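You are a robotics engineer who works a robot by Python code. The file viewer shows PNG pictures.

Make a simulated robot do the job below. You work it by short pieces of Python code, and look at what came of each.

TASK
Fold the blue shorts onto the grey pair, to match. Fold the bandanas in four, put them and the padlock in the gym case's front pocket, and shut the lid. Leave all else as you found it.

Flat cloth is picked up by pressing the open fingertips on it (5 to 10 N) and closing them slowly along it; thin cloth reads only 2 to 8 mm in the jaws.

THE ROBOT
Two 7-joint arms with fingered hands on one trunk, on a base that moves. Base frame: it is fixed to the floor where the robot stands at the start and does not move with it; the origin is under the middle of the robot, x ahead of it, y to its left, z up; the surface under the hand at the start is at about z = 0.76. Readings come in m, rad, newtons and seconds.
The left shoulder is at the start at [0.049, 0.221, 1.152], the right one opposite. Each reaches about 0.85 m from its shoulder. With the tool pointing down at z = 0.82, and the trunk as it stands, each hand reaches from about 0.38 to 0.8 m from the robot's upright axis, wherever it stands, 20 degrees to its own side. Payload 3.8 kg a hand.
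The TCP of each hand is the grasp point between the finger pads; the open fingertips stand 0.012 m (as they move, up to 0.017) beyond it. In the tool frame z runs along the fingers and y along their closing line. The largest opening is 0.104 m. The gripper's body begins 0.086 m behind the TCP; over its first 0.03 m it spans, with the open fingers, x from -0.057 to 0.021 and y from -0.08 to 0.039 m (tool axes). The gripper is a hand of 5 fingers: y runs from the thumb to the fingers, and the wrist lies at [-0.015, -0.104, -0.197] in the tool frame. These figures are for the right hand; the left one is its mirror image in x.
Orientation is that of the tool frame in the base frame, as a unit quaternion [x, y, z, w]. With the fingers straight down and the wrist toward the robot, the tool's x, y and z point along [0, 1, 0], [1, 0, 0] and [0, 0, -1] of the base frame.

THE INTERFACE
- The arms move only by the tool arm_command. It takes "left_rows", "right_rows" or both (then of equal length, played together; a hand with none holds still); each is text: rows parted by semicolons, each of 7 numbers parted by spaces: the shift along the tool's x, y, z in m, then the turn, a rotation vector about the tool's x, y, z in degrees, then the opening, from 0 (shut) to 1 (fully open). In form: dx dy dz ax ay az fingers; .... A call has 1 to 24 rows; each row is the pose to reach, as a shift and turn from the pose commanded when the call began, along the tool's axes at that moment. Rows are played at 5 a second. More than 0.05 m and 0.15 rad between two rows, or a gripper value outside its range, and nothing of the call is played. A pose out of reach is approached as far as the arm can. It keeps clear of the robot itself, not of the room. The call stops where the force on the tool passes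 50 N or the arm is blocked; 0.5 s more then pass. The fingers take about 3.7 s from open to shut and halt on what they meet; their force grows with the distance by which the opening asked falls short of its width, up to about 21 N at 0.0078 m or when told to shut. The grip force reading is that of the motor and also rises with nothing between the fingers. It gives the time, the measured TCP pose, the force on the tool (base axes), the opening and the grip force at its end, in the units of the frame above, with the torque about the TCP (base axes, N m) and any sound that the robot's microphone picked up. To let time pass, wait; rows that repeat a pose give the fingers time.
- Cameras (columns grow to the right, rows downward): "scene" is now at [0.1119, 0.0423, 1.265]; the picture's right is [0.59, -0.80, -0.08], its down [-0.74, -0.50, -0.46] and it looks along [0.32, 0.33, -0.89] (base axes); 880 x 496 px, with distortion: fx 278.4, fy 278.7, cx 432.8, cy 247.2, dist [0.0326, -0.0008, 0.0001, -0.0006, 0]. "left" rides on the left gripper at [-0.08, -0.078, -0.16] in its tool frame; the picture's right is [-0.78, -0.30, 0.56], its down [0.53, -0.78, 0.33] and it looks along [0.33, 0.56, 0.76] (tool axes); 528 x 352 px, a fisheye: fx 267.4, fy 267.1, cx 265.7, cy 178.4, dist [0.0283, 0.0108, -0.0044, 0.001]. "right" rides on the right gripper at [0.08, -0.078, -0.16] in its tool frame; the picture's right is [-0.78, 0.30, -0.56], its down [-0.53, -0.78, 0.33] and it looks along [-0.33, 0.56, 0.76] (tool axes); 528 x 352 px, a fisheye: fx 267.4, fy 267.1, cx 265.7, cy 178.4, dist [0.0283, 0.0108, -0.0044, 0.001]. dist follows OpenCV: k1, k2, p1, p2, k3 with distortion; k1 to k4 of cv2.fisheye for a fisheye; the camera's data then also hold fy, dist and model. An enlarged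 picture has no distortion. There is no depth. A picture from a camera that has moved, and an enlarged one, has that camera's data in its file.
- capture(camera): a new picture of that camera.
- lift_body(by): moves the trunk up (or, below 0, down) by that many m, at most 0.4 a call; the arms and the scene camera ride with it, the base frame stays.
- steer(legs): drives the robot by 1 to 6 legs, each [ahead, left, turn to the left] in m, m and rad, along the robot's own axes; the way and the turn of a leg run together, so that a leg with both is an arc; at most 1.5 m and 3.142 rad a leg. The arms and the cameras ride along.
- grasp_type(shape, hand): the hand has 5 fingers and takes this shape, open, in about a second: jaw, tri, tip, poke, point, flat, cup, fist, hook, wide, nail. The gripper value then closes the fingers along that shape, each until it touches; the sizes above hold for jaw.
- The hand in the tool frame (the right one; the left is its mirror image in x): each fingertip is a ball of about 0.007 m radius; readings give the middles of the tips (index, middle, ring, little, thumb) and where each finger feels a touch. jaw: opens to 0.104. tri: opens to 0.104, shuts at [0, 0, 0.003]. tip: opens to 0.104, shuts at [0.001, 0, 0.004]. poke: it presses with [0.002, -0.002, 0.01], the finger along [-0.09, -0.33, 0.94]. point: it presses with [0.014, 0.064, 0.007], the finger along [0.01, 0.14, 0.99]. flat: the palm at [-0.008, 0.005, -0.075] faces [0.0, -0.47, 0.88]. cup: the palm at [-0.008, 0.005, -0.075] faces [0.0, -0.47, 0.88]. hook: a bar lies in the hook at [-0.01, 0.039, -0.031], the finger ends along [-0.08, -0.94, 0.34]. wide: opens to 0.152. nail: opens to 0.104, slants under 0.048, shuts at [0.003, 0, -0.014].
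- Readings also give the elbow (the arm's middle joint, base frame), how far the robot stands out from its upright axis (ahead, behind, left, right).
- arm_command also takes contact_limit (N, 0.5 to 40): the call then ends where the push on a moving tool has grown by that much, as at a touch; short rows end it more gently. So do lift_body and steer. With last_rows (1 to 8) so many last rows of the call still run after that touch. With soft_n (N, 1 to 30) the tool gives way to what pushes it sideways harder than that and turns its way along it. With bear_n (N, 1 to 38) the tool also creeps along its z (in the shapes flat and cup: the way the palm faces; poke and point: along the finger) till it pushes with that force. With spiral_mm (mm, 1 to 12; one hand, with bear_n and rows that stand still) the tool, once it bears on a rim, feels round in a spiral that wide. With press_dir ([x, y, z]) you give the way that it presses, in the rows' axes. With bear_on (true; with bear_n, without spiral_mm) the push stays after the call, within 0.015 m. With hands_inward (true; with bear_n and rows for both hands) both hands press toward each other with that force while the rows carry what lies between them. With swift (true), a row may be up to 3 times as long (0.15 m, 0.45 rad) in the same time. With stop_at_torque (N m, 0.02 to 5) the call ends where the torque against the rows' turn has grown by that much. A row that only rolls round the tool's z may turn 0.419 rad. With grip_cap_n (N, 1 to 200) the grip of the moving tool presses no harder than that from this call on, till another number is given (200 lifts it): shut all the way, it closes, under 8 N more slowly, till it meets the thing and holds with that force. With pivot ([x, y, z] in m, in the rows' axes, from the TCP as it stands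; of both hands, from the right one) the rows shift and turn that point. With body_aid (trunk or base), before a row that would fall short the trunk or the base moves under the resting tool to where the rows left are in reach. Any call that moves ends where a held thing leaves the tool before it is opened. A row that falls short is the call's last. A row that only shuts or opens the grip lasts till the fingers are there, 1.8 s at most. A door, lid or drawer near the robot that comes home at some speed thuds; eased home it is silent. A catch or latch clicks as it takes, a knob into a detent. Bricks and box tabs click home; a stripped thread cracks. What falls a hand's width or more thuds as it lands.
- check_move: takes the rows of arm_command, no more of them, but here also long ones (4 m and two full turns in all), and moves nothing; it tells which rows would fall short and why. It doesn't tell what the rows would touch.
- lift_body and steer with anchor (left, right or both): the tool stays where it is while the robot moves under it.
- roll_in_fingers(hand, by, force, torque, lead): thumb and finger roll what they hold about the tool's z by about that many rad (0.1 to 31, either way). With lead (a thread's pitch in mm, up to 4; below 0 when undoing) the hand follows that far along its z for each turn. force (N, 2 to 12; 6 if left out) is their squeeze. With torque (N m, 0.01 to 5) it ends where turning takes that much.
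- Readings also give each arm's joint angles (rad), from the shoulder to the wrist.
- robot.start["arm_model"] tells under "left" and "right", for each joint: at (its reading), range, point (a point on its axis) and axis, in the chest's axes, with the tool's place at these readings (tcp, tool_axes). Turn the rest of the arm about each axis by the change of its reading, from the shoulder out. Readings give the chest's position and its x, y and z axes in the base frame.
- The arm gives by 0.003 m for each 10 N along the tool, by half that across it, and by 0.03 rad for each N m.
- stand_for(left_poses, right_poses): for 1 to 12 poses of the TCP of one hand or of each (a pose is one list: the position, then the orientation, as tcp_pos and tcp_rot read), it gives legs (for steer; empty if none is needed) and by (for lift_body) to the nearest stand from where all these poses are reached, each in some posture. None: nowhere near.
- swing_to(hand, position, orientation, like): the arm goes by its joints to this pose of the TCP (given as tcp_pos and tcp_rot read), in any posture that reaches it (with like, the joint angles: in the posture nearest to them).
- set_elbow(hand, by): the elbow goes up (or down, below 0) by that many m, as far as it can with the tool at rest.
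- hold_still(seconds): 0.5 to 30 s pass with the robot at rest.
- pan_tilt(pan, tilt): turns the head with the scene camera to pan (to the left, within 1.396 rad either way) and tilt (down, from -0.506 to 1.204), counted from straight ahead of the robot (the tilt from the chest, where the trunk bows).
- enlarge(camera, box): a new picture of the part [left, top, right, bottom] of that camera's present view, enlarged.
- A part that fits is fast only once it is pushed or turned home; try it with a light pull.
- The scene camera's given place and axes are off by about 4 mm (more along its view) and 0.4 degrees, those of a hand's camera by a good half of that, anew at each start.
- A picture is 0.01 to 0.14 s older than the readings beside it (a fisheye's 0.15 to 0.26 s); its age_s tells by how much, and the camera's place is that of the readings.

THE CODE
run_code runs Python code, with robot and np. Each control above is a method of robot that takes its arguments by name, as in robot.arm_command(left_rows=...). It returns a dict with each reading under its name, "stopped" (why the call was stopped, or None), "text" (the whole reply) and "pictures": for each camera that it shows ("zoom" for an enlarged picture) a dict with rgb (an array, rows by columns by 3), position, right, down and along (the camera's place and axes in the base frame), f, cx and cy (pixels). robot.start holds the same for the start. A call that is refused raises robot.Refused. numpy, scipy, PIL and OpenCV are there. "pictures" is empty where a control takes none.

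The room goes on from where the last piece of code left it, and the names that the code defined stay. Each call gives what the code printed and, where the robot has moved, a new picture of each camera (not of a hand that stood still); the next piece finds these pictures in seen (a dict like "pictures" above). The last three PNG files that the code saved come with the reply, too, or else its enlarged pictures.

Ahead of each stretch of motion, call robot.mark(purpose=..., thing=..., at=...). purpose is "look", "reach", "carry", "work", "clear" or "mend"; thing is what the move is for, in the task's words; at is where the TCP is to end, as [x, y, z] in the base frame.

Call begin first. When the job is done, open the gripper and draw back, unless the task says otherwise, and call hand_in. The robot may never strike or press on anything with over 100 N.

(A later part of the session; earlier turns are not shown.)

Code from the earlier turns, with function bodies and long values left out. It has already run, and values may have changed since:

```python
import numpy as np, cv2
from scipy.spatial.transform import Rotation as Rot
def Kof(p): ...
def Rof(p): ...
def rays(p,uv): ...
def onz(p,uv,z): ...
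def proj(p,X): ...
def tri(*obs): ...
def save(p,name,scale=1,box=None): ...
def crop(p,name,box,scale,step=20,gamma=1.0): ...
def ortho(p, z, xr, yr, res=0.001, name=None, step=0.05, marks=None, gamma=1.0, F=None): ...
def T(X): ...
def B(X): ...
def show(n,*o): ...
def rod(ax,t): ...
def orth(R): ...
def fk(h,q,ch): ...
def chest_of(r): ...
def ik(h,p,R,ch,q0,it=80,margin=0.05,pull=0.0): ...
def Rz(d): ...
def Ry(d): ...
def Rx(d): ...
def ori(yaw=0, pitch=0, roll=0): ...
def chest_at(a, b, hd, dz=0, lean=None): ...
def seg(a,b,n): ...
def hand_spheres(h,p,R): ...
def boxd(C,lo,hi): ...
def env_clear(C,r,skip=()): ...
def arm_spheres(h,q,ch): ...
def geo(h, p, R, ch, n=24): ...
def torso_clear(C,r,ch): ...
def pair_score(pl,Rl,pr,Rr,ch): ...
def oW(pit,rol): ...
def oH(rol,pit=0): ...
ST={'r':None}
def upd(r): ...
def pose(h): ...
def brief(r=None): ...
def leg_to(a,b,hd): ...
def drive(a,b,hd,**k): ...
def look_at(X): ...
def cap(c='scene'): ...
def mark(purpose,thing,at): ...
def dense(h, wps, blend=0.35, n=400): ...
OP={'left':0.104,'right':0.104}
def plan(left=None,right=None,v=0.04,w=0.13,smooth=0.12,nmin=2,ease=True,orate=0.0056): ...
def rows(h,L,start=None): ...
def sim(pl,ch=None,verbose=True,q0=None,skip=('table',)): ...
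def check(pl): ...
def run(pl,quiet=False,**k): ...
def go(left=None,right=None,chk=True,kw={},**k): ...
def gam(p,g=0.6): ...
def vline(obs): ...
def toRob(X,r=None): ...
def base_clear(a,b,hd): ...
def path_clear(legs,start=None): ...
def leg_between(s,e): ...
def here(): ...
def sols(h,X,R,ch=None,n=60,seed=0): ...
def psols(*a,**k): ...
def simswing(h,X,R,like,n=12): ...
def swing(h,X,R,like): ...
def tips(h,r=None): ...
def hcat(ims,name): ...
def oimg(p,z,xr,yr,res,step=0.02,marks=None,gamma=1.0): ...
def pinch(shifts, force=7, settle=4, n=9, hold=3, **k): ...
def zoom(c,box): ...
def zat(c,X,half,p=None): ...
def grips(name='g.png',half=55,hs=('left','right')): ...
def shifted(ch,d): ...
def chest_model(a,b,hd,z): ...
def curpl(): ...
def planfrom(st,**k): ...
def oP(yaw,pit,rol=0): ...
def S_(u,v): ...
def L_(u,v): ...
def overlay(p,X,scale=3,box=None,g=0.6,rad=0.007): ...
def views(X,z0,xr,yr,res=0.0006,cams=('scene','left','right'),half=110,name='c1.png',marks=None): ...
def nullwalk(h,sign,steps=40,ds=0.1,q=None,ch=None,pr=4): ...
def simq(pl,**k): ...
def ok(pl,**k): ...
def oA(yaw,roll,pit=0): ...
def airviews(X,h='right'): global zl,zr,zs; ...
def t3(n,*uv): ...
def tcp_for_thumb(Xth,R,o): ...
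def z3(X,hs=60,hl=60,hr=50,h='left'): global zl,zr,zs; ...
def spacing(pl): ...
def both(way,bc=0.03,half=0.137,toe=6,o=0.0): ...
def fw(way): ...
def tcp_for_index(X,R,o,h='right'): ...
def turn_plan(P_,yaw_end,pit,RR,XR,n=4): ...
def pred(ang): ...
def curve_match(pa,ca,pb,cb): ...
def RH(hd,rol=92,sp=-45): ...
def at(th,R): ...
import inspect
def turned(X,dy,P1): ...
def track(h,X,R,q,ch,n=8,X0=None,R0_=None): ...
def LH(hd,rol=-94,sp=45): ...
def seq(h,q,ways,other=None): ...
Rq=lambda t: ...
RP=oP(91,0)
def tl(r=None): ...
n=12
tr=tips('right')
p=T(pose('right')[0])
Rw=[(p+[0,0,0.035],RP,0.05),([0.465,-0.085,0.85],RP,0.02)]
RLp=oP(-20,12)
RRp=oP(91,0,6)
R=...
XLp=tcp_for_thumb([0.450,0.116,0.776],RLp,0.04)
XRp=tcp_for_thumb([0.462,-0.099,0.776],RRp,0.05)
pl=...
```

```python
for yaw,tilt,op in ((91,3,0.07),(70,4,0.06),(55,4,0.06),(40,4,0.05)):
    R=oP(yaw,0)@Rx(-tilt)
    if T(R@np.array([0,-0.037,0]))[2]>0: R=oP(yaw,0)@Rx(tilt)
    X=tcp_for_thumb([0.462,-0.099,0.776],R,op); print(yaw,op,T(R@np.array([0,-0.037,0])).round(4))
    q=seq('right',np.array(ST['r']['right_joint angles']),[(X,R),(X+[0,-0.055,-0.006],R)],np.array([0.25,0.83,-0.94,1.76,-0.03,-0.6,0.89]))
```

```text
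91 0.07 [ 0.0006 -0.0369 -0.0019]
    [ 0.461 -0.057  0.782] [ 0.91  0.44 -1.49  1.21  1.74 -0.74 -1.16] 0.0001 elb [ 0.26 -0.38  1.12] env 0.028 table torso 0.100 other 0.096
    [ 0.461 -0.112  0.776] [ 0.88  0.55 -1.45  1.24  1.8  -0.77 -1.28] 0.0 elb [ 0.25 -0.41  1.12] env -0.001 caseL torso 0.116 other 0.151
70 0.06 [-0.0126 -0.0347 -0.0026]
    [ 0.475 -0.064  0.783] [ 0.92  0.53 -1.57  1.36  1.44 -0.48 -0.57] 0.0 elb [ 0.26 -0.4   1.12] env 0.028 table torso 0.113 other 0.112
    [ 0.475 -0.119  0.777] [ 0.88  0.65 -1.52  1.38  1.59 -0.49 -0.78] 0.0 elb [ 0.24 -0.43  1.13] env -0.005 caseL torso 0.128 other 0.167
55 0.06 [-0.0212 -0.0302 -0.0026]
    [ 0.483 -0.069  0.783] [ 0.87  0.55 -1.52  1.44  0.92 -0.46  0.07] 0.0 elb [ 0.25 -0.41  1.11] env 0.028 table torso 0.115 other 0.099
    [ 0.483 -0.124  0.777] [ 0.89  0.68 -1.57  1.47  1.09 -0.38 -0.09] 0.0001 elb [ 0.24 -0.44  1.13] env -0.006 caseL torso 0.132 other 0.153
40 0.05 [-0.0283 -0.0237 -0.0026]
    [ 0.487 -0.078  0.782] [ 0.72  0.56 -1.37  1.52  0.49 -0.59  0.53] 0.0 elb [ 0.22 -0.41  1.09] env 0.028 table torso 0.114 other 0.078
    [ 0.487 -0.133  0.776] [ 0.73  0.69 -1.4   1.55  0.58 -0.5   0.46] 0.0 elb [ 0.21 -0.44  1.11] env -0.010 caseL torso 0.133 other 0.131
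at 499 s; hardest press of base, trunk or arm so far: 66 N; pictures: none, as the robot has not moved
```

```python
RRp=oP(91,0,4); XRp=tcp_for_thumb([0.462,-0.099,0.775],RRp,0.06); XLp=tcp_for_thumb([0.450,0.116,0.775],RLp,0.04)
pl=plan(left=[(XLp+[0,0.02,0.05],RLp,0.04),(XLp,RLp,0.04)],right=[(XRp+[0,0,0.04],RRp,0.05),(XRp,RRp,0.06)],v=0.02,w=0.1)
if ok(pl):
    mark('mend','orange bandana',XRp); run(pl,quiet=True)
    p,R=pose('left'); run({'left':[(p,R,0.04)]*5},bear_n=8,bear_on=True)
    print(tips('left')[4],tips('right')[4])
    views([0.47,0.0,0.77],0.767,(0.36,0.59),(-0.18,0.18),res=0.0006,half=110)
```

```text
13 rows {'left env': (0.166, 'shelf', 0.0), 'left err': (-0.0001, 0.0), 'left torso': (0.152, 12.0), 'right env': (0.033, 'caseL', 12.0), 'right err': (-0.0002, 11.0), 'right torso': (0.102, 12.0), 'arms': (0.1, 12.0)} {'left': array([ 0.25,  0.82, -0.94,  1.76, -0.03, -0.6 ,  0.89]), 'right': array([ 0.9 ,  0.45, -1.47,  1.21,  1.76, -0.74, -1.19])}
check: every row is in reach
t 503.4 stopped: None
  left T [0.4756 0.1058 0.7786] z [ 0.21  0.   -0.98] y [ 0.92 -0.35  0.19] F [-1.5  1.2  9.2] open 0.0407 grip 0.1 elbow [0.12 0.36 1.08] q [ 0.26  0.81 -0.94  1.73 -0.02 -0.59  0.87]
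  right T [ 0.4605 -0.0618  0.7817] z [-0.    0.07 -1.  ] y [-0.02  1.    0.07] F [-0.   0.2 -0.1] open 0.0591 grip 0.1 elbow [ 0.26 -0.38  1.11] q [ 0.89  0.45 -1.45  1.21  1.75 -0.75 -1.2 ]
  robot T [ 0.034 -0.063] hd -0.4 chest z 1.29 lean 1.4
  > left joints allow a turn about the tool's z of: [0.524, -2.443]
  > hardest press of base, trunk or arm so far: 66 N
  > stops so far: 2
[0.4499 0.1167 0.77  ] [ 0.4627 -0.0998  0.7763]
at 503 s; hardest press of base, trunk or arm so far: 66 N; pictures: scene, right, left, c1.png
```

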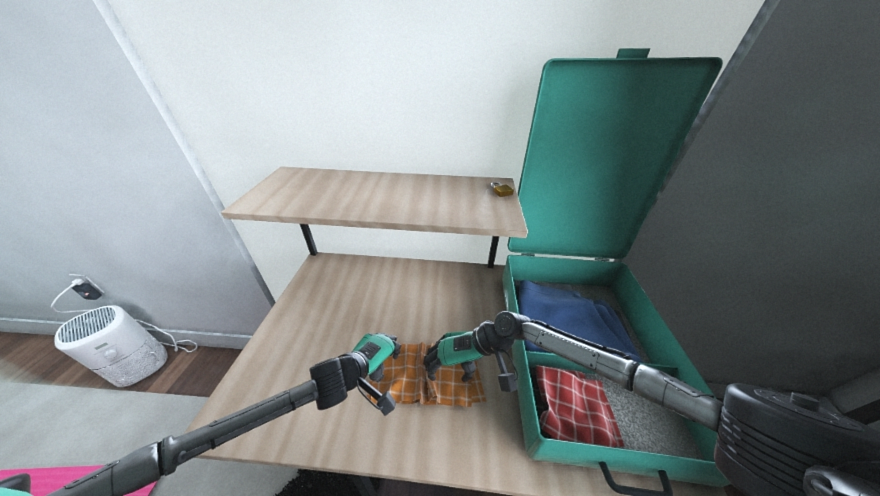

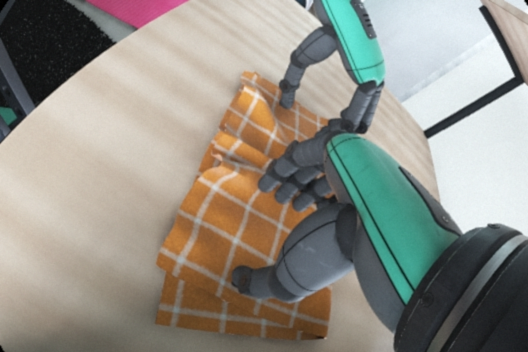

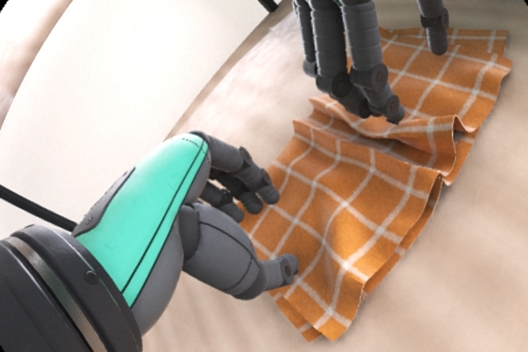

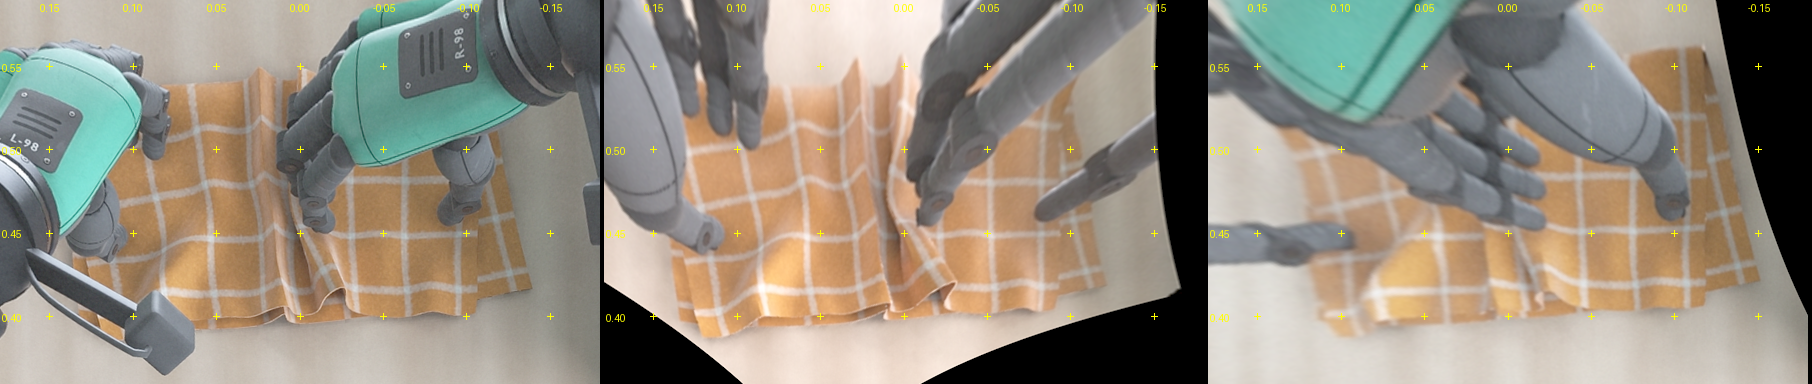

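```python
p,R=pose('right'); n=10; s=B([0.002,-0.05,0])
pl={'right':[(p,R,0.06)]*7+[(p+s*(i+1)/n,R,0.06) for i in range(n)]+[(p+s,R,0.06)]}
mark('mend','orange bandana',T(p+s)); run(pl,bear_n=3.5); tl()
print(tips('left')[4],tips('right')[4])
views([0.47,0.0,0.77],0.767,(0.36,0.59),(-0.20,0.16),res=0.0006,half=110)
```

```text
t 507.5 stopped: None
  left T [0.4758 0.1066 0.7787] z [ 0.21  0.   -0.98] y [ 0.92 -0.34  0.19] F [-0.3  0.6  7.8] open 0.0409 grip 0.0 elbow [0.12 0.36 1.08] q [ 0.25  0.81 -0.94  1.73 -0.02 -0.59  0.87]
  right T [ 0.4632 -0.1099  0.7757] z [-0.    0.07 -1.  ] y [-0.02  1.    0.07] F [-0.3  2.1  4.3] open 0.0596 grip 0.1 elbow [ 0.25 -0.41  1.11] q [ 0.85  0.54 -1.4   1.22  1.79 -0.8  -1.31]
  robot T [ 0.034 -0.063] hd -0.4 chest z 1.29 lean 1.4
  > right joints allow a turn about the tool's z of: [0.349, -1.222]
  > hardest press of base, trunk or arm so far: 66 N
  > stops so far: 2
   F [-0.3  2.1  4.3] M [-0.153  0.008 -0.04 ] []
[0.451  0.1164 0.7707] [ 0.4645 -0.1474  0.7704]
at 508 s; hardest press of base, trunk or arm so far: 66 N; pictures: scene, right, c1.png
```

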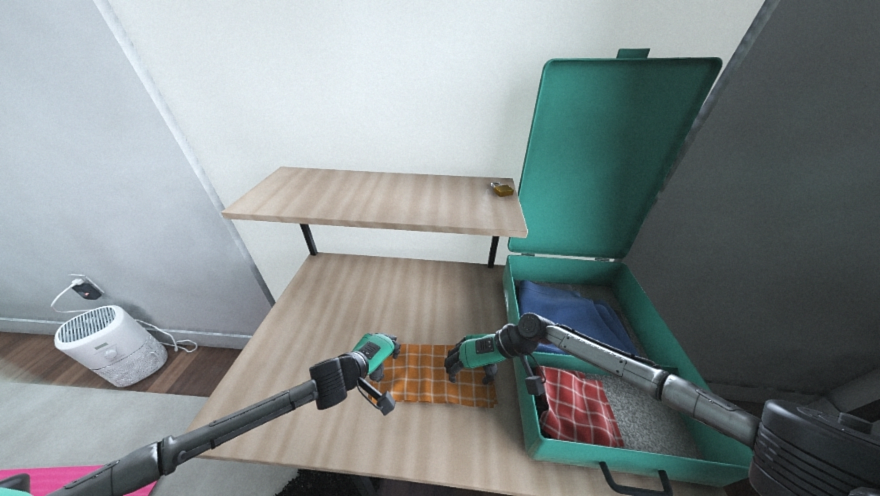

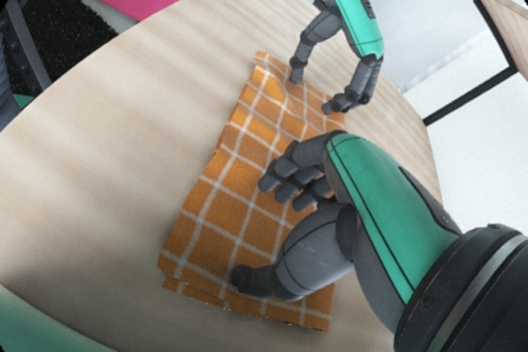

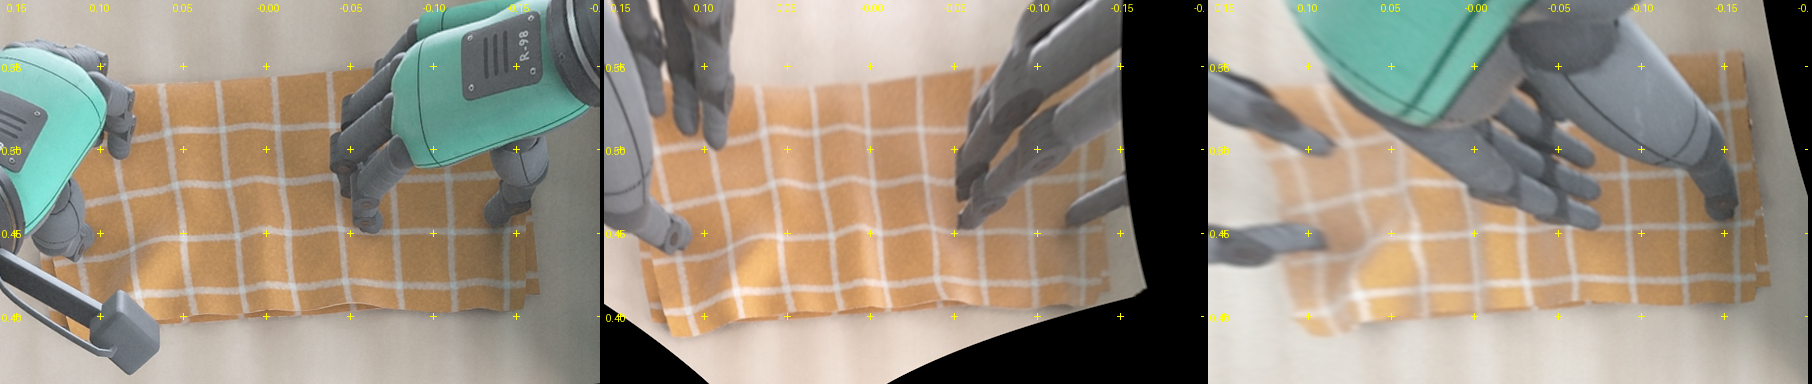

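```python
p,R=pose('right'); s=B([0.001,-0.006,0])
mark('mend','orange bandana',T(p+s)); run({'right':[(p+s*(i+1)/3,R,0.06) for i in range(3)]},bear_n=3.5,quiet=True); tl()
pL=T(pose('left')[0]); pR=T(pose('right')[0])
RP=oP(94,0,2)
pl=plan(left=[(pL+[0,0.005,0.035],RLp,0.04),([0.47,0.25,0.90],oP(-15,22),0.04)],right=[(pR+[0,0.005,0.035],RRp,0.06),([0.476,-0.031,0.80],RP,0.06)],v=0.022,w=0.1)
if ok(pl):
    mark('reach','orange bandana',[0.476,-0.031,0.80]); run(pl); tl()
    tr=tips('right'); print(tr)
    views([0.47,0.0,0.77],0.767,(0.36,0.59),(-0.20,0.16),res=0.0006,half=110,marks=[t[:2] for t in tr])
```

```text
F [-0.7  2.1  6.2] M [-0.228 -0.004 -0.06 ] []
12 rows {'left env': (0.161, 'shelf', 10.0), 'left err': (-0.0001, 11.0), 'left torso': (0.15, 0.0), 'right env': (-0.001, 'caseL', 0.0), 'right err': (-0.0002, 4.0), 'right torso': (0.087, 11.0), 'arms': (0.152, 0.0)} {'left': array([-0.13,  1.35, -0.52,  2.04, -0.24, -0.41,  1.37]), 'right': array([ 0.94,  0.34, -1.45,  1.12,  1.7 , -0.83, -1.16])}
check: every row is in reach
t 511.6 stopped: None
  left T [0.47   0.2507 0.8959] z [ 0.38 -0.   -0.93] y [ 0.89 -0.26  0.36] F [0.5 0.7 0. ] open 0.0414 grip 0.0 elbow [0.06 0.44 1.2 ] q [-0.14  1.34 -0.52  2.03 -0.26 -0.4   1.38]
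  right T [ 0.4762 -0.0332  0.7975] z [-0.    0.04 -1.  ] y [-0.06  1.    0.04] F [-0.2 -0.  -0.4] open 0.0591 grip 0.1 elbow [ 0.28 -0.35  1.12] q [ 0.93  0.34 -1.44  1.13  1.7  -0.82 -1.16]
  robot T [ 0.034 -0.063] hd -0.4 chest z 1.2907 lean 1.5
  > left joints allow a turn about the tool's z of: [0.349, -2.967]
  > right joints allow a turn about the tool's z of: [0.349, -0.698]
  > hardest press of base, trunk or arm so far: 66 N
  > stops so far: 2
   F [-0.2 -0.  -0.4] M [ 0.027 -0.017 -0.04 ] []
[[ 0.4678  0.0032  0.7944]
 [ 0.4849  0.0041  0.7947]
 [ 0.5019  0.0056  0.7974]
 [ 0.516   0.0089  0.811 ]
 [ 0.4787 -0.0707  0.7928]]
at 512 s; hardest press of base, trunk or arm so far: 66 N; pictures: scene, right, left, c1.png
```

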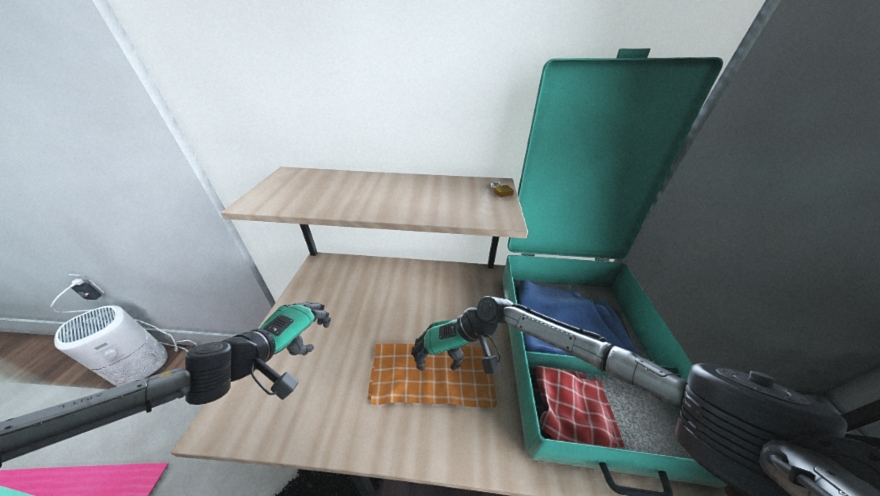

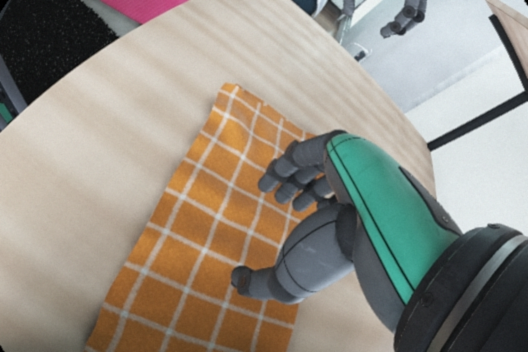

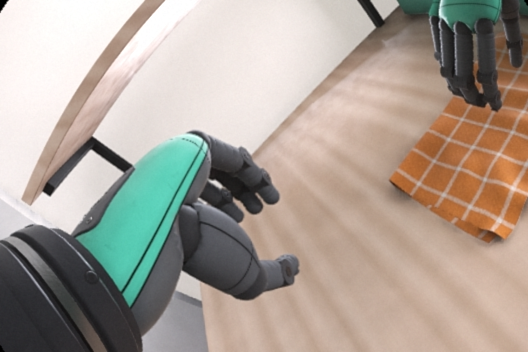

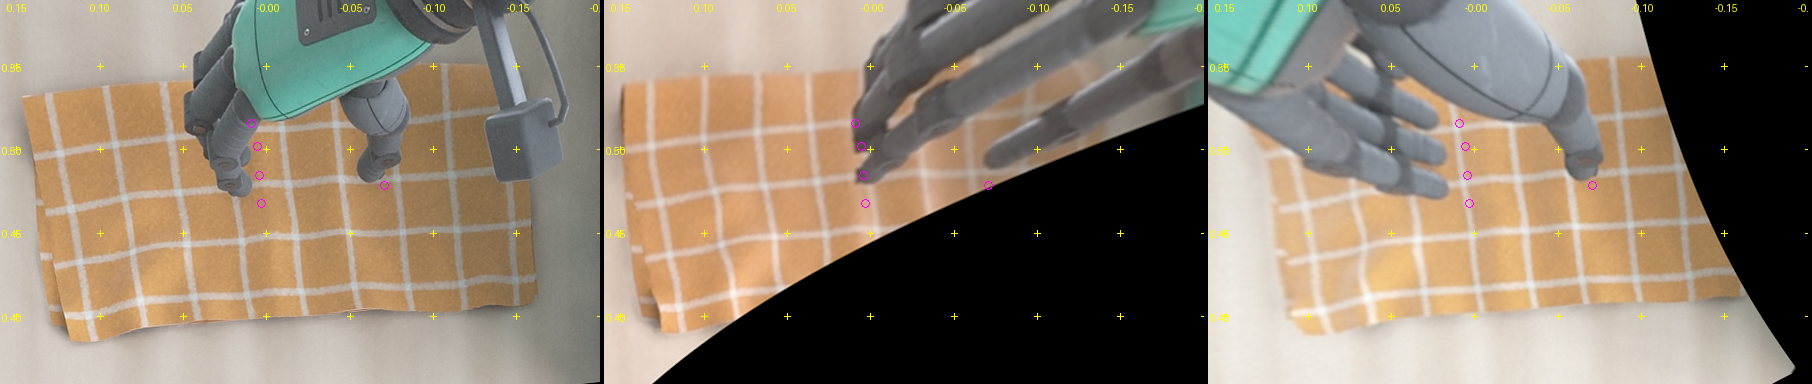

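```python
XP=np.array([0.475,-0.0265,0.7745])
mark('reach','orange bandana',XP)
run(plan(right=[(XP,RP,0.06)],v=0.009),quiet=True); tl()
p,R=pose('right'); run({'right':[(p,R,0.06)]*4},bear_n=8); tl(); print(tips('right'))
```

```text
F [0.  0.1 0. ] M [-0.005  0.022 -0.01 ] []
t 514.0 stopped: None
  left T [0.4694 0.2504 0.8964] z [ 0.38 -0.   -0.93] y [ 0.89 -0.26  0.36] F [ 0.3  0.7 -0.2] open 0.0414 grip 0.0 elbow [0.06 0.44 1.21] q [-0.14  1.34 -0.52  2.03 -0.26 -0.4   1.38]
  right T [ 0.4761 -0.0253  0.7734] z [ 0.01  0.02 -1.  ] y [-0.07  1.    0.02] F [-1.5 -0.1  9.4] open 0.061 grip 0.1 elbow [ 0.27 -0.33  1.11] q [ 0.9   0.27 -1.44  1.01  1.7  -0.81 -1.22]
  robot T [ 0.034 -0.063] hd -0.4 chest z 1.2906 lean 1.4
  > right joints allow a turn about the tool's z of: [0.349, -0.524]
  > hardest press of base, trunk or arm so far: 66 N
  > stops so far: 2
   F [-1.5 -0.1  9.4] M [-0.415 -0.009 -0.08 ] []
[[ 0.4675  0.011   0.7695]
 [ 0.4847  0.0121  0.77  ]
 [ 0.5016  0.0137  0.7728]
 [ 0.5156  0.0173  0.7866]
 [ 0.4774 -0.0635  0.7699]]
at 514 s; hardest press of base, trunk or arm so far: 66 N; pictures: scene, right
```

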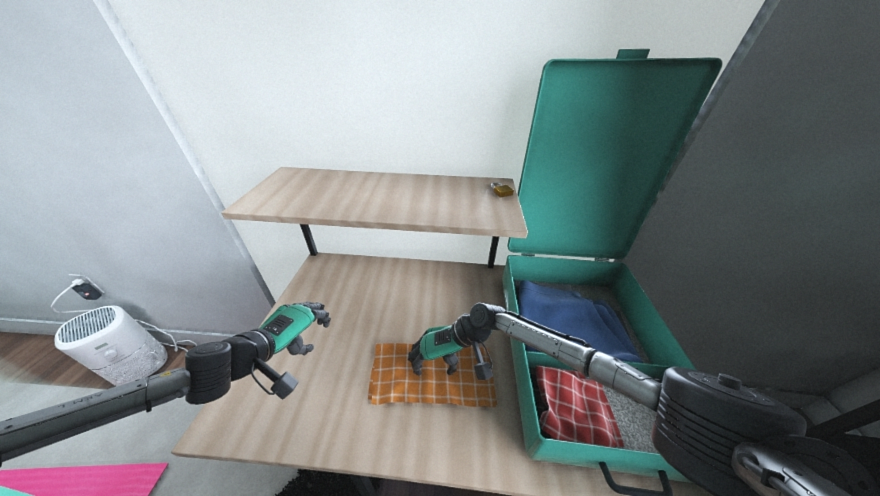

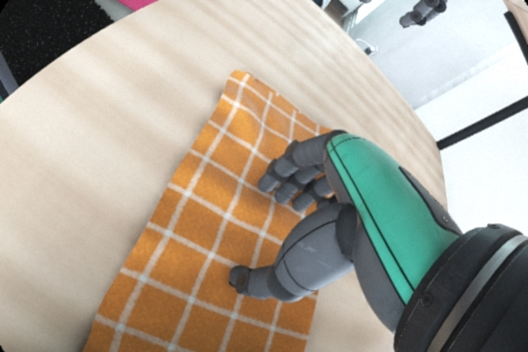

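```python
def close_step(o1,roll,n=3,force=9,settle=0,hold=1,shift=(0,0,0)):
    p,R=pose('right'); o0=OP['right']; ax=B([1,0,0])
    Rn=lambda t: Rot.from_rotvec(ax*np.radians(roll)*t).as_matrix()@R
    s=B(shift)
    rows=[(p,Rn(1),o0)]*settle+[(p+s*(i+1)/n,Rn(1),o0+(o1-o0)*(i+1)/n) for i in range(n)]+[(p+s,Rn(1),o1)]*hold
    run({'right':rows},bear_n=force,quiet=True); tl(); r=ST['r']
    print('   lever %.4f'%(T(r['right_moment'])[0]/T(r['right_wrist_force'])[2]),'open',r['right_opening'],'z',T(pose('right')[1][:,2]).round(3)); print(tips('right')[[0,1,4]])
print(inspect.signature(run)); 
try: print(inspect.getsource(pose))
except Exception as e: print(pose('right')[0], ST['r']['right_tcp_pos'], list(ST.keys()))
```

```text
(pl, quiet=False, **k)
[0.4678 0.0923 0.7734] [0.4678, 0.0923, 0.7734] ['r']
at 514 s; hardest press of base, trunk or arm so far: 66 N; pictures: none, as the robot has not moved
```

```python
mark('work','orange bandana',XP)
close_step(0.049,-1.3,n=3,settle=2)
views([0.47,0.0,0.77],0.767,(0.36,0.59),(-0.20,0.16),res=0.0006,half=110,cams=('scene','right')); grips('g.png',90,hs=('right',))
```

```text
F [-0.5  2.5 10. ] M [-0.311 -0.045 -0.04 ] []
   lever -0.0311 open 0.049 z [ 0.011  0.009 -1.   ]
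[[ 0.4692  0.0077  0.7691]
 [ 0.4852  0.0086  0.7695]
 [ 0.4801 -0.0558  0.7697]]
at 516 s; hardest press of base, trunk or arm so far: 66 N; pictures: scene, right, c1.png, g.png
```

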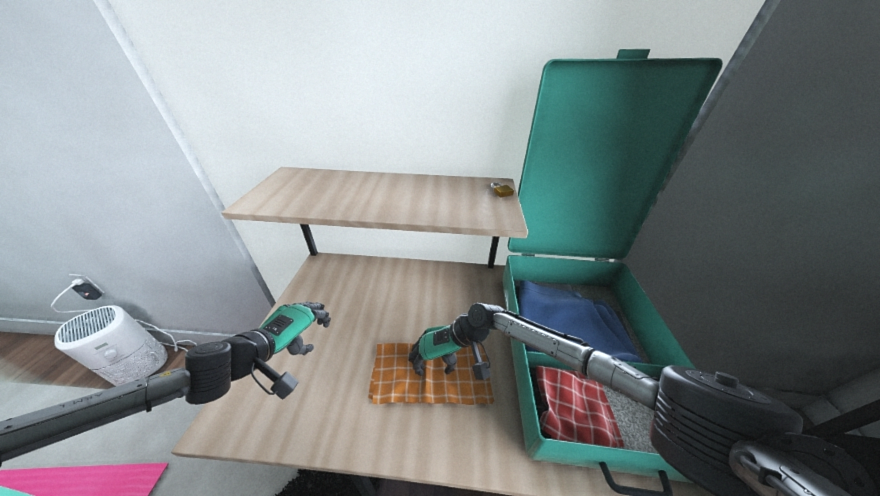

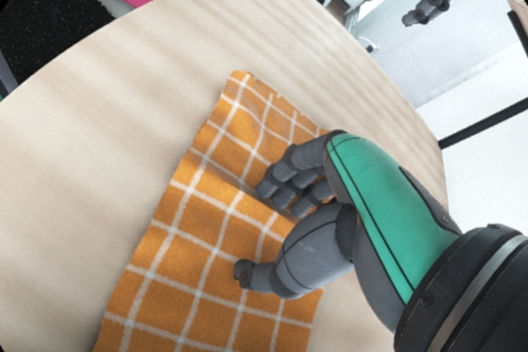

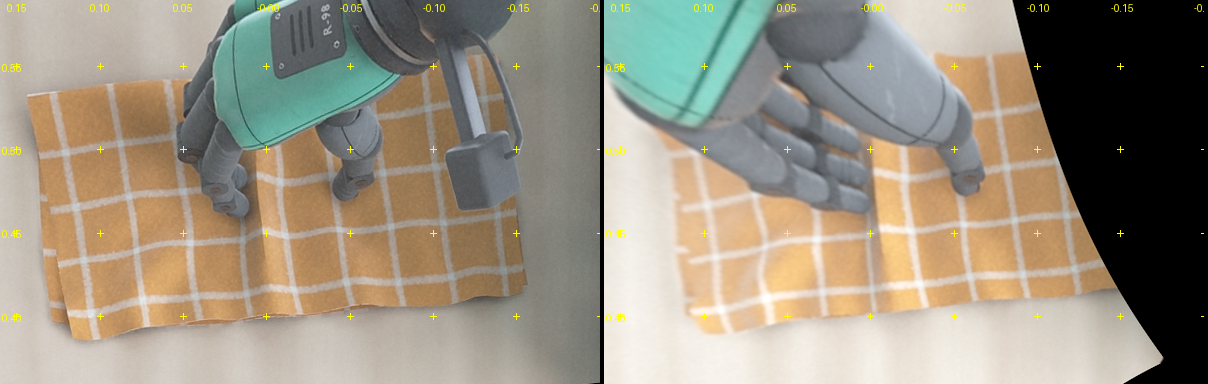

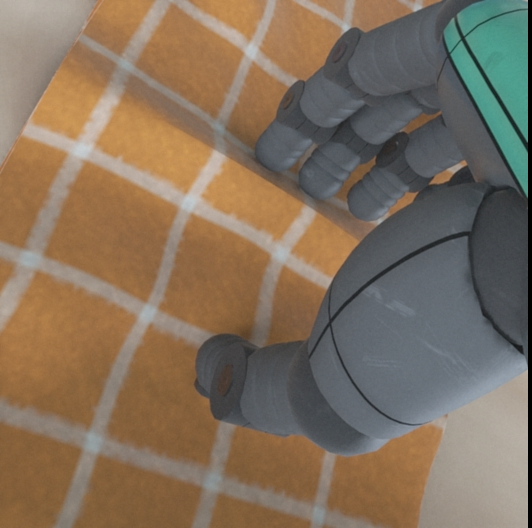

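```python
close_step(0.03,-0.5,n=4,settle=1,shift=(0,-0.002,0))
views([0.47,0.0,0.77],0.767,(0.36,0.59),(-0.20,0.16),res=0.0006,half=110,cams=('scene','right')); grips('g.png',90,hs=('right',))
```

```text
F [-1.   0.2  9.5] M [-0.036 -0.022 -0.05 ] []
   lever -0.0038 open 0.0237 z [ 0.011  0.009 -1.   ]
[[ 0.4691 -0.0092  0.7682]
 [ 0.4863 -0.0055  0.7688]
 [ 0.4765 -0.0378  0.7697]]
at 520 s; hardest press of base, trunk or arm so far: 66 N; pictures: scene, right, c1.png, g.png
```

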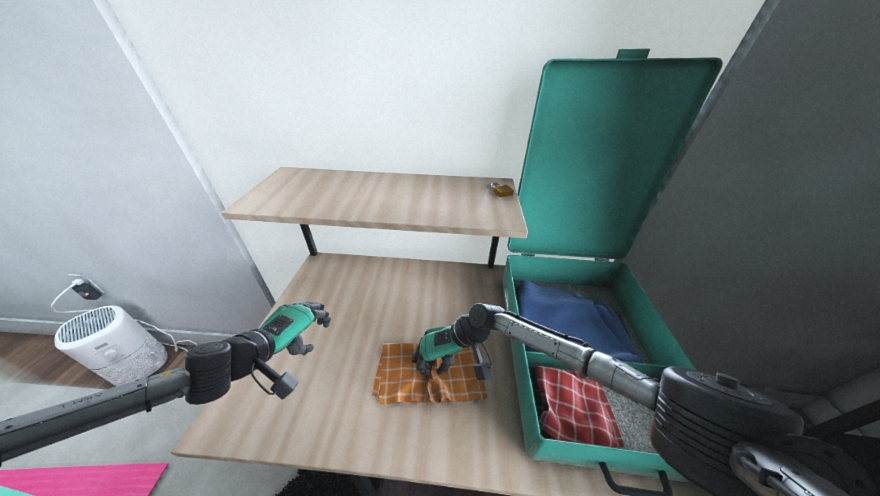

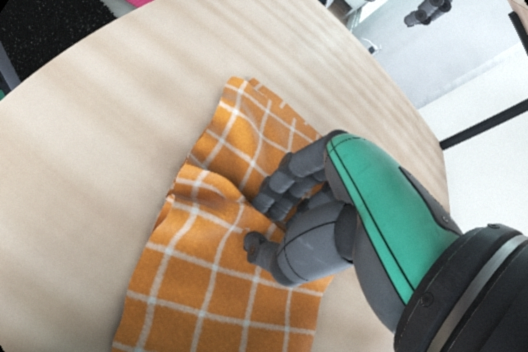

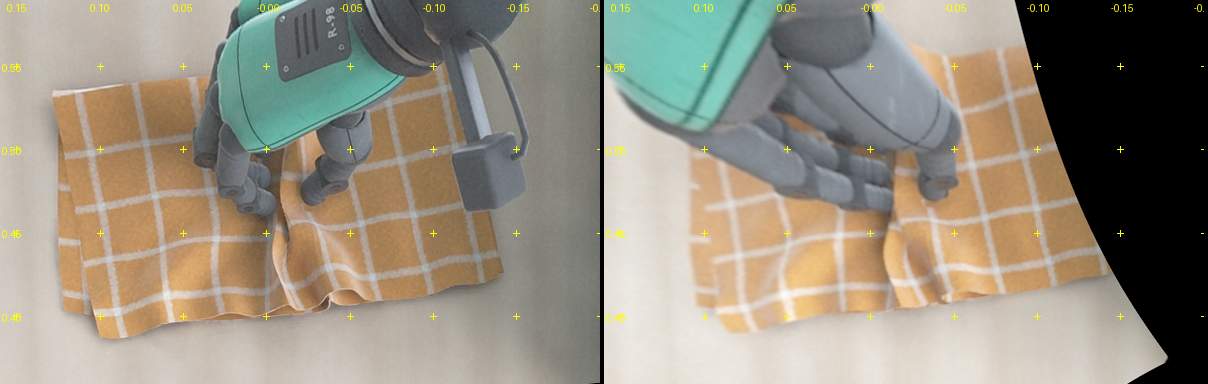

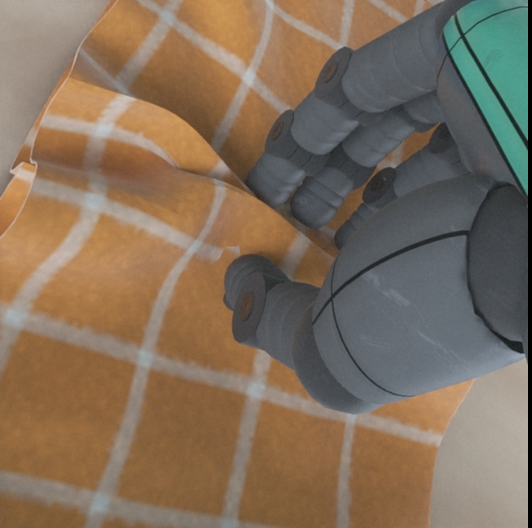

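```python
close_step(0.0,0,n=5,force=8,hold=3,shift=(0,-0.002,0))
views([0.47,0.0,0.77],0.767,(0.36,0.59),(-0.20,0.16),res=0.0006,half=110,cams=('scene','right')); grips('g.png',90,hs=('right',))
```

```text
F [0.1 1.  8.7] M [ 0.107 -0.027 -0.03 ] []
   lever 0.0123 open 0.0133 z [ 0.009  0.011 -1.   ]
[[ 0.469  -0.0146  0.7692]
 [ 0.4864 -0.0123  0.769 ]
 [ 0.4737 -0.0305  0.7726]]
at 522 s; hardest press of base, trunk or arm so far: 66 N; pictures: scene, right, c1.png, g.png
```

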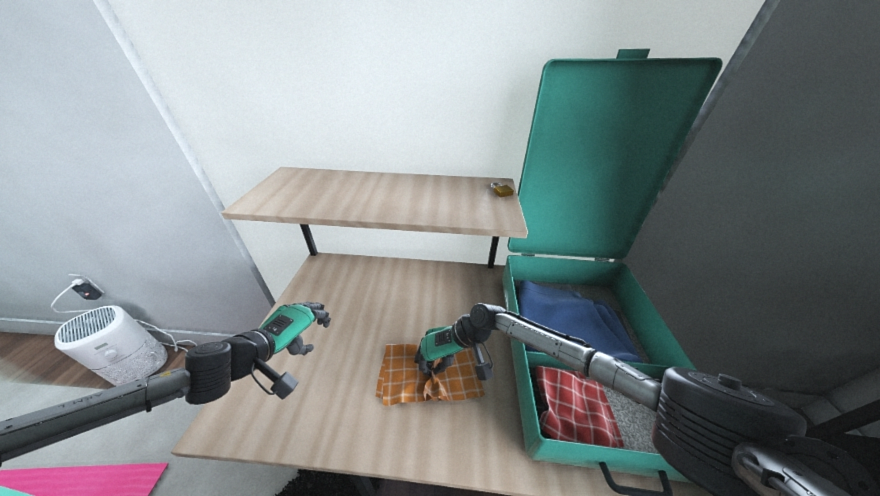

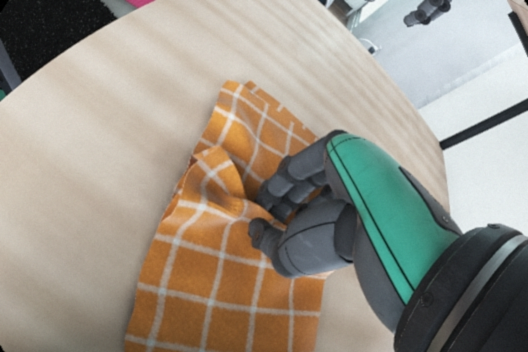

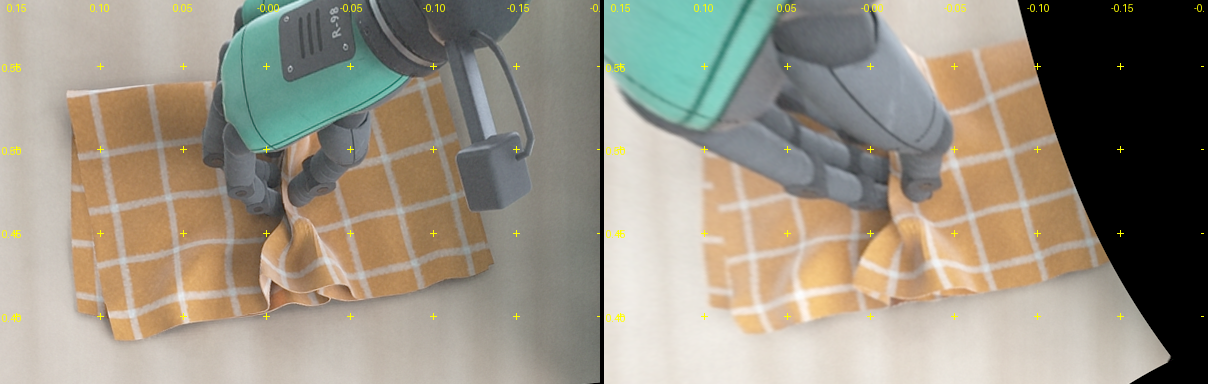

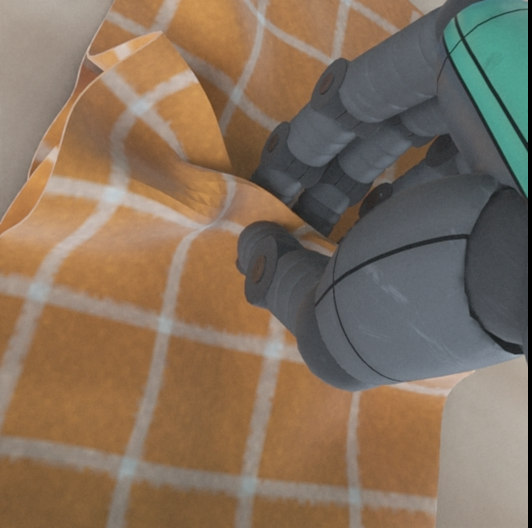

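```python
p=T(pose('right')[0]); Rh=oP(97,0,0)
Rw=[(p+[0,0,0.04],pose('right')[1],0.0),([0.47,-0.03,0.92],Rh,0.0),([0.44,-0.10,1.04],oP(92,0),0.0)]
pl=plan(right=Rw,v=0.02,w=0.1)
if ok(pl):
    mark('work','orange bandana',Rw[-1][0]); run(pl); tl()
    z3([0.44,-0.09,0.97],hs=85,hl=70,hr=130,h='right')
```

```text
17 rows {'right env': (0.061, 'caseL', 0.0), 'right err': (-0.0002, 15.0), 'right torso': (0.077, 0.0), 'arms': (0.205, 7.0)} {'right': array([ 1.26,  0.79, -1.32,  1.85,  1.73, -1.11, -0.66])}
check: every row is in reach
t 526.1 stopped: None
  left T [0.47   0.2507 0.8959] z [ 0.38 -0.   -0.93] y [ 0.89 -0.26  0.36] F [0.6 0.7 0. ] open 0.0414 grip 0.0 elbow [0.06 0.44 1.21] q [-0.14  1.34 -0.51  2.03 -0.26 -0.4   1.38]
  right T [ 0.4403 -0.0993  1.0364] z [-0.   -0.01 -1.  ] y [-0.04  1.   -0.01] F [-0.3  0.1 -0.3] open 0.0103 grip 20.9 elbow [ 0.26 -0.47  1.22] q [ 1.24  0.78 -1.31  1.85  1.71 -1.12 -0.66]
  robot T [ 0.034 -0.063] hd -0.4 chest z 1.29 lean 1.5
  > right joints allow a turn about the tool's z of: [3.142, -2.618]
  > hardest press of base, trunk or arm so far: 66 N
  > stops so far: 2
   F [-0.3  0.1 -0.3] M [ 0.014 -0.024 -0.04 ] []
Traceback (most recent call last):
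  File "code252", line 6, in <module>
    z3([0.44,-0.09,0.97],hs=85,hl=70,hr=130,h='right')
    ~~^^^^^^^^^^^^^^^^^^^^^^^^^^^^^^^^^^^^^^^^^^^^^^^^
  File "code114", line 6, in z3
    zs=zat('scene',X,hs); zl=zat('left',X,hl); zr=zat('right',X,hr)
                             ~~~^^^^^^^^^^^^^
  File "code31", line 5, in zat
    return zoom(c,[max(0,u-half),max(0,v-hv),min(W,u+half),min(H,v+hv)])
  File "code31", line 2, in zoom
    def zoom(c,box): return robot.enlarge(camera=c,box=[int(v) for v in box])['pictures']['zoom']
                            ~~~~~~~~~~~~~^^^^^^^^^^^^^^^^^^^^^^^^^^^^^^^^^^^^
Refused: -51 is not a number from 0 to 352
at 527 s; hardest press of base, trunk or arm so far: 66 N; pictures: scene, right, 1110_zoom.png
```

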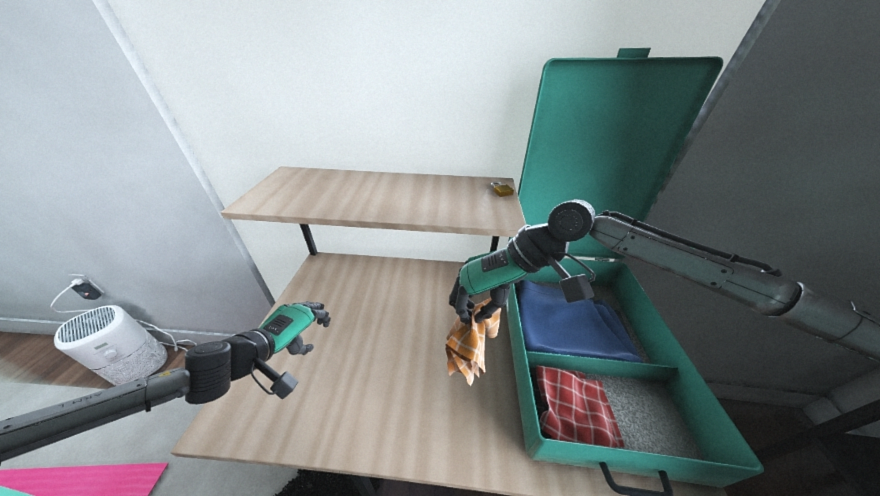

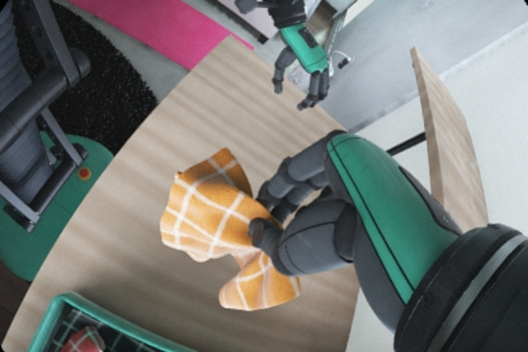

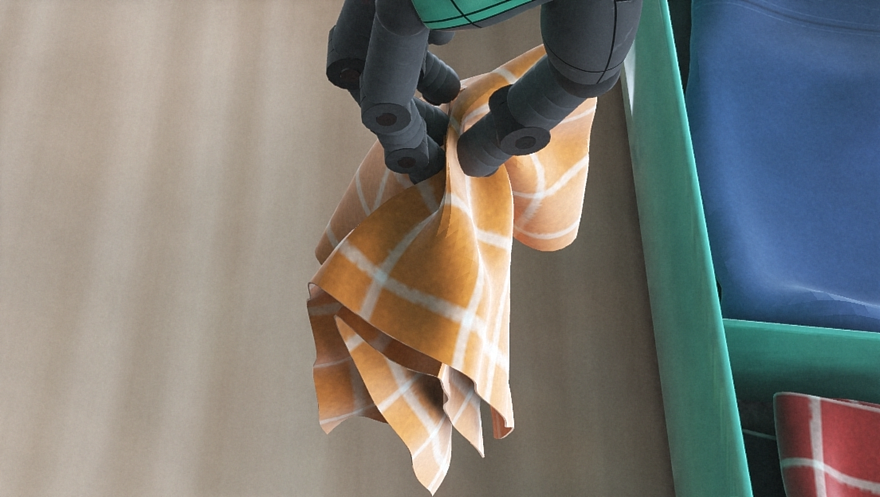

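```python
zs=zat('scene',[0.44,-0.09,0.97],85); zr=zat('right',[0.44,-0.095,0.98],100)
crop(zs,'c1.png',(200,0,700,497),1.8,step=50,gamma=0.7); crop(zr,'c2.png',(0,0,528,528),1.7,step=50,gamma=0.9)
print(proj(zs,B(tips('right'))).round(0).tolist(), proj(zr,B(tips('right'))).round(0).tolist())
views([0.42,-0.39,0.78],0.772,(0.29,0.55),(-0.60,-0.19),res=0.0006,half=150,cams=('scene',),name='c3.png')
```

```text
[[447.0, 157.0], [450.0, 117.0], [460.0, 76.0], [455.0, 18.0], [495.0, 145.0]] [[357.0, 177.0], [393.0, 203.0], [429.0, 235.0], [487.0, 243.0], [356.0, 218.0]]
at 527 s; hardest press of base, trunk or arm so far: 66 N; pictures: c1.png, c2.png, c3.png
```

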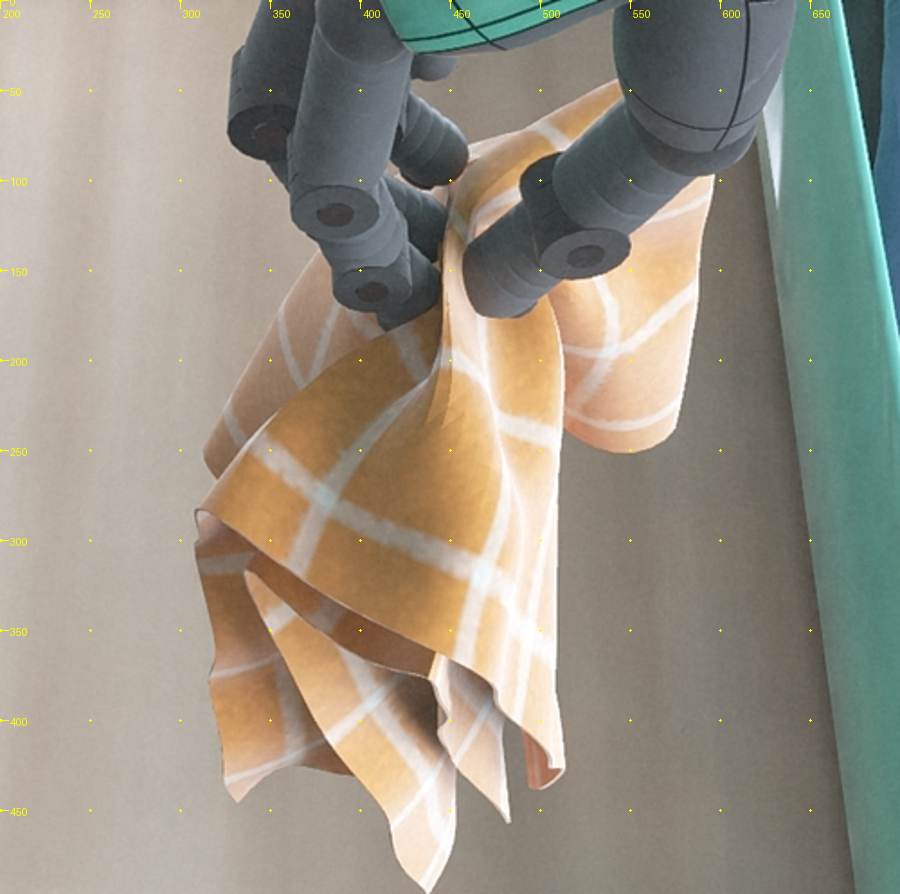

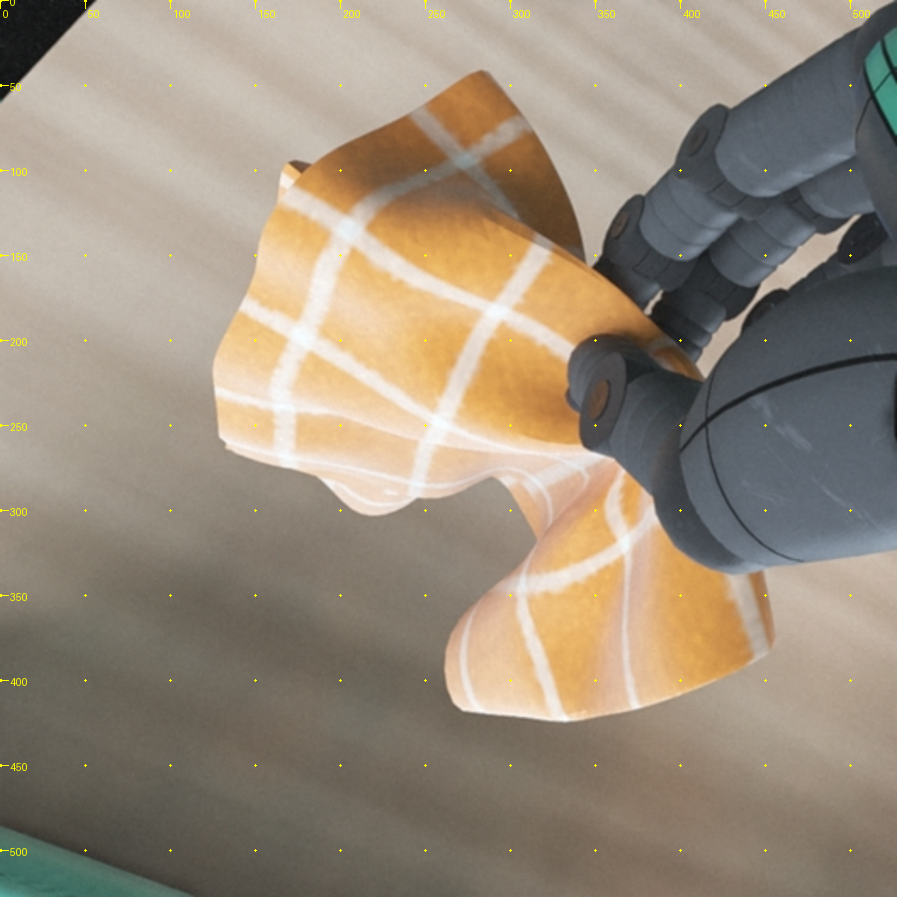

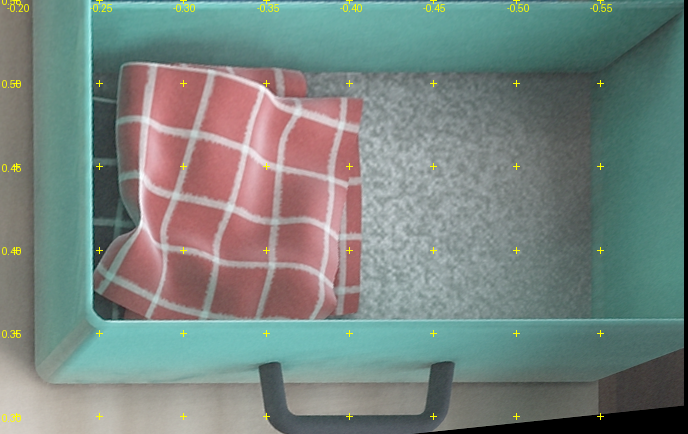

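```python
Rw=[([0.43,-0.17,1.058],oP(90,0),0.0),([0.418,-0.40,1.055],oP(90,0),0.0),([0.416,-0.48,0.99],oP(90,0,-3),0.0),([0.416,-0.528,0.935],oP(90,0,-6),0.0)]
pl=plan(right=Rw,v=0.026,w=0.1)
if ok(pl):
    mark('carry','orange bandana',Rw[-1][0]); run(pl); tl()
    zs=zat('scene',[0.42,-0.51,0.86],95); zr=zat('right',[0.416,-0.525,0.86],120)
    crop(zs,'c1.png',(100,0,800,497),1.5,step=50,gamma=0.6); crop(zr,'c2.png',(0,0,528,zr['rgb'].shape[0]),1.6,step=50,gamma=0.7)
```

```text
21 rows {'right env': (0.062, 'caseR', 20.0), 'right err': (-0.0, 0.0), 'right torso': (0.152, 0.0), 'arms': (0.258, 0.0)} {'right': array([ 0.99,  1.37, -1.28,  1.32,  2.09, -1.33, -1.8 ])}
check: every row is in reach
t 531.3 stopped: None
  left T [0.47   0.2507 0.896 ] z [ 0.37 -0.   -0.93] y [ 0.89 -0.26  0.36] F [0.3 0.8 0.2] open 0.0414 grip 0.0 elbow [0.06 0.44 1.21] q [-0.14  1.34 -0.52  2.03 -0.26 -0.4   1.38]
  right T [ 0.4139 -0.5285  0.9355] z [ 0.   -0.11 -0.99] y [ 0.01  0.99 -0.11] F [-0.3  0.1  0. ] open 0.0092 grip 20.7 elbow [ 0.12 -0.56  1.25] q [ 0.99  1.38 -1.28  1.33  2.09 -1.32 -1.79]
  robot T [ 0.034 -0.063] hd -0.4 chest z 1.2911 lean 1.4
  > right joints allow a turn about the tool's z of: [1.047, -1.571]
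  > hardest press of base, trunk or arm so far: 66 N
  > stops so far: 2
   F [-0.3  0.1  0. ] M [-0.007 -0.029 -0.03 ] []
at 532 s; hardest press of base, trunk or arm so far: 66 N; pictures: scene, right, c1.png, c2.png
```

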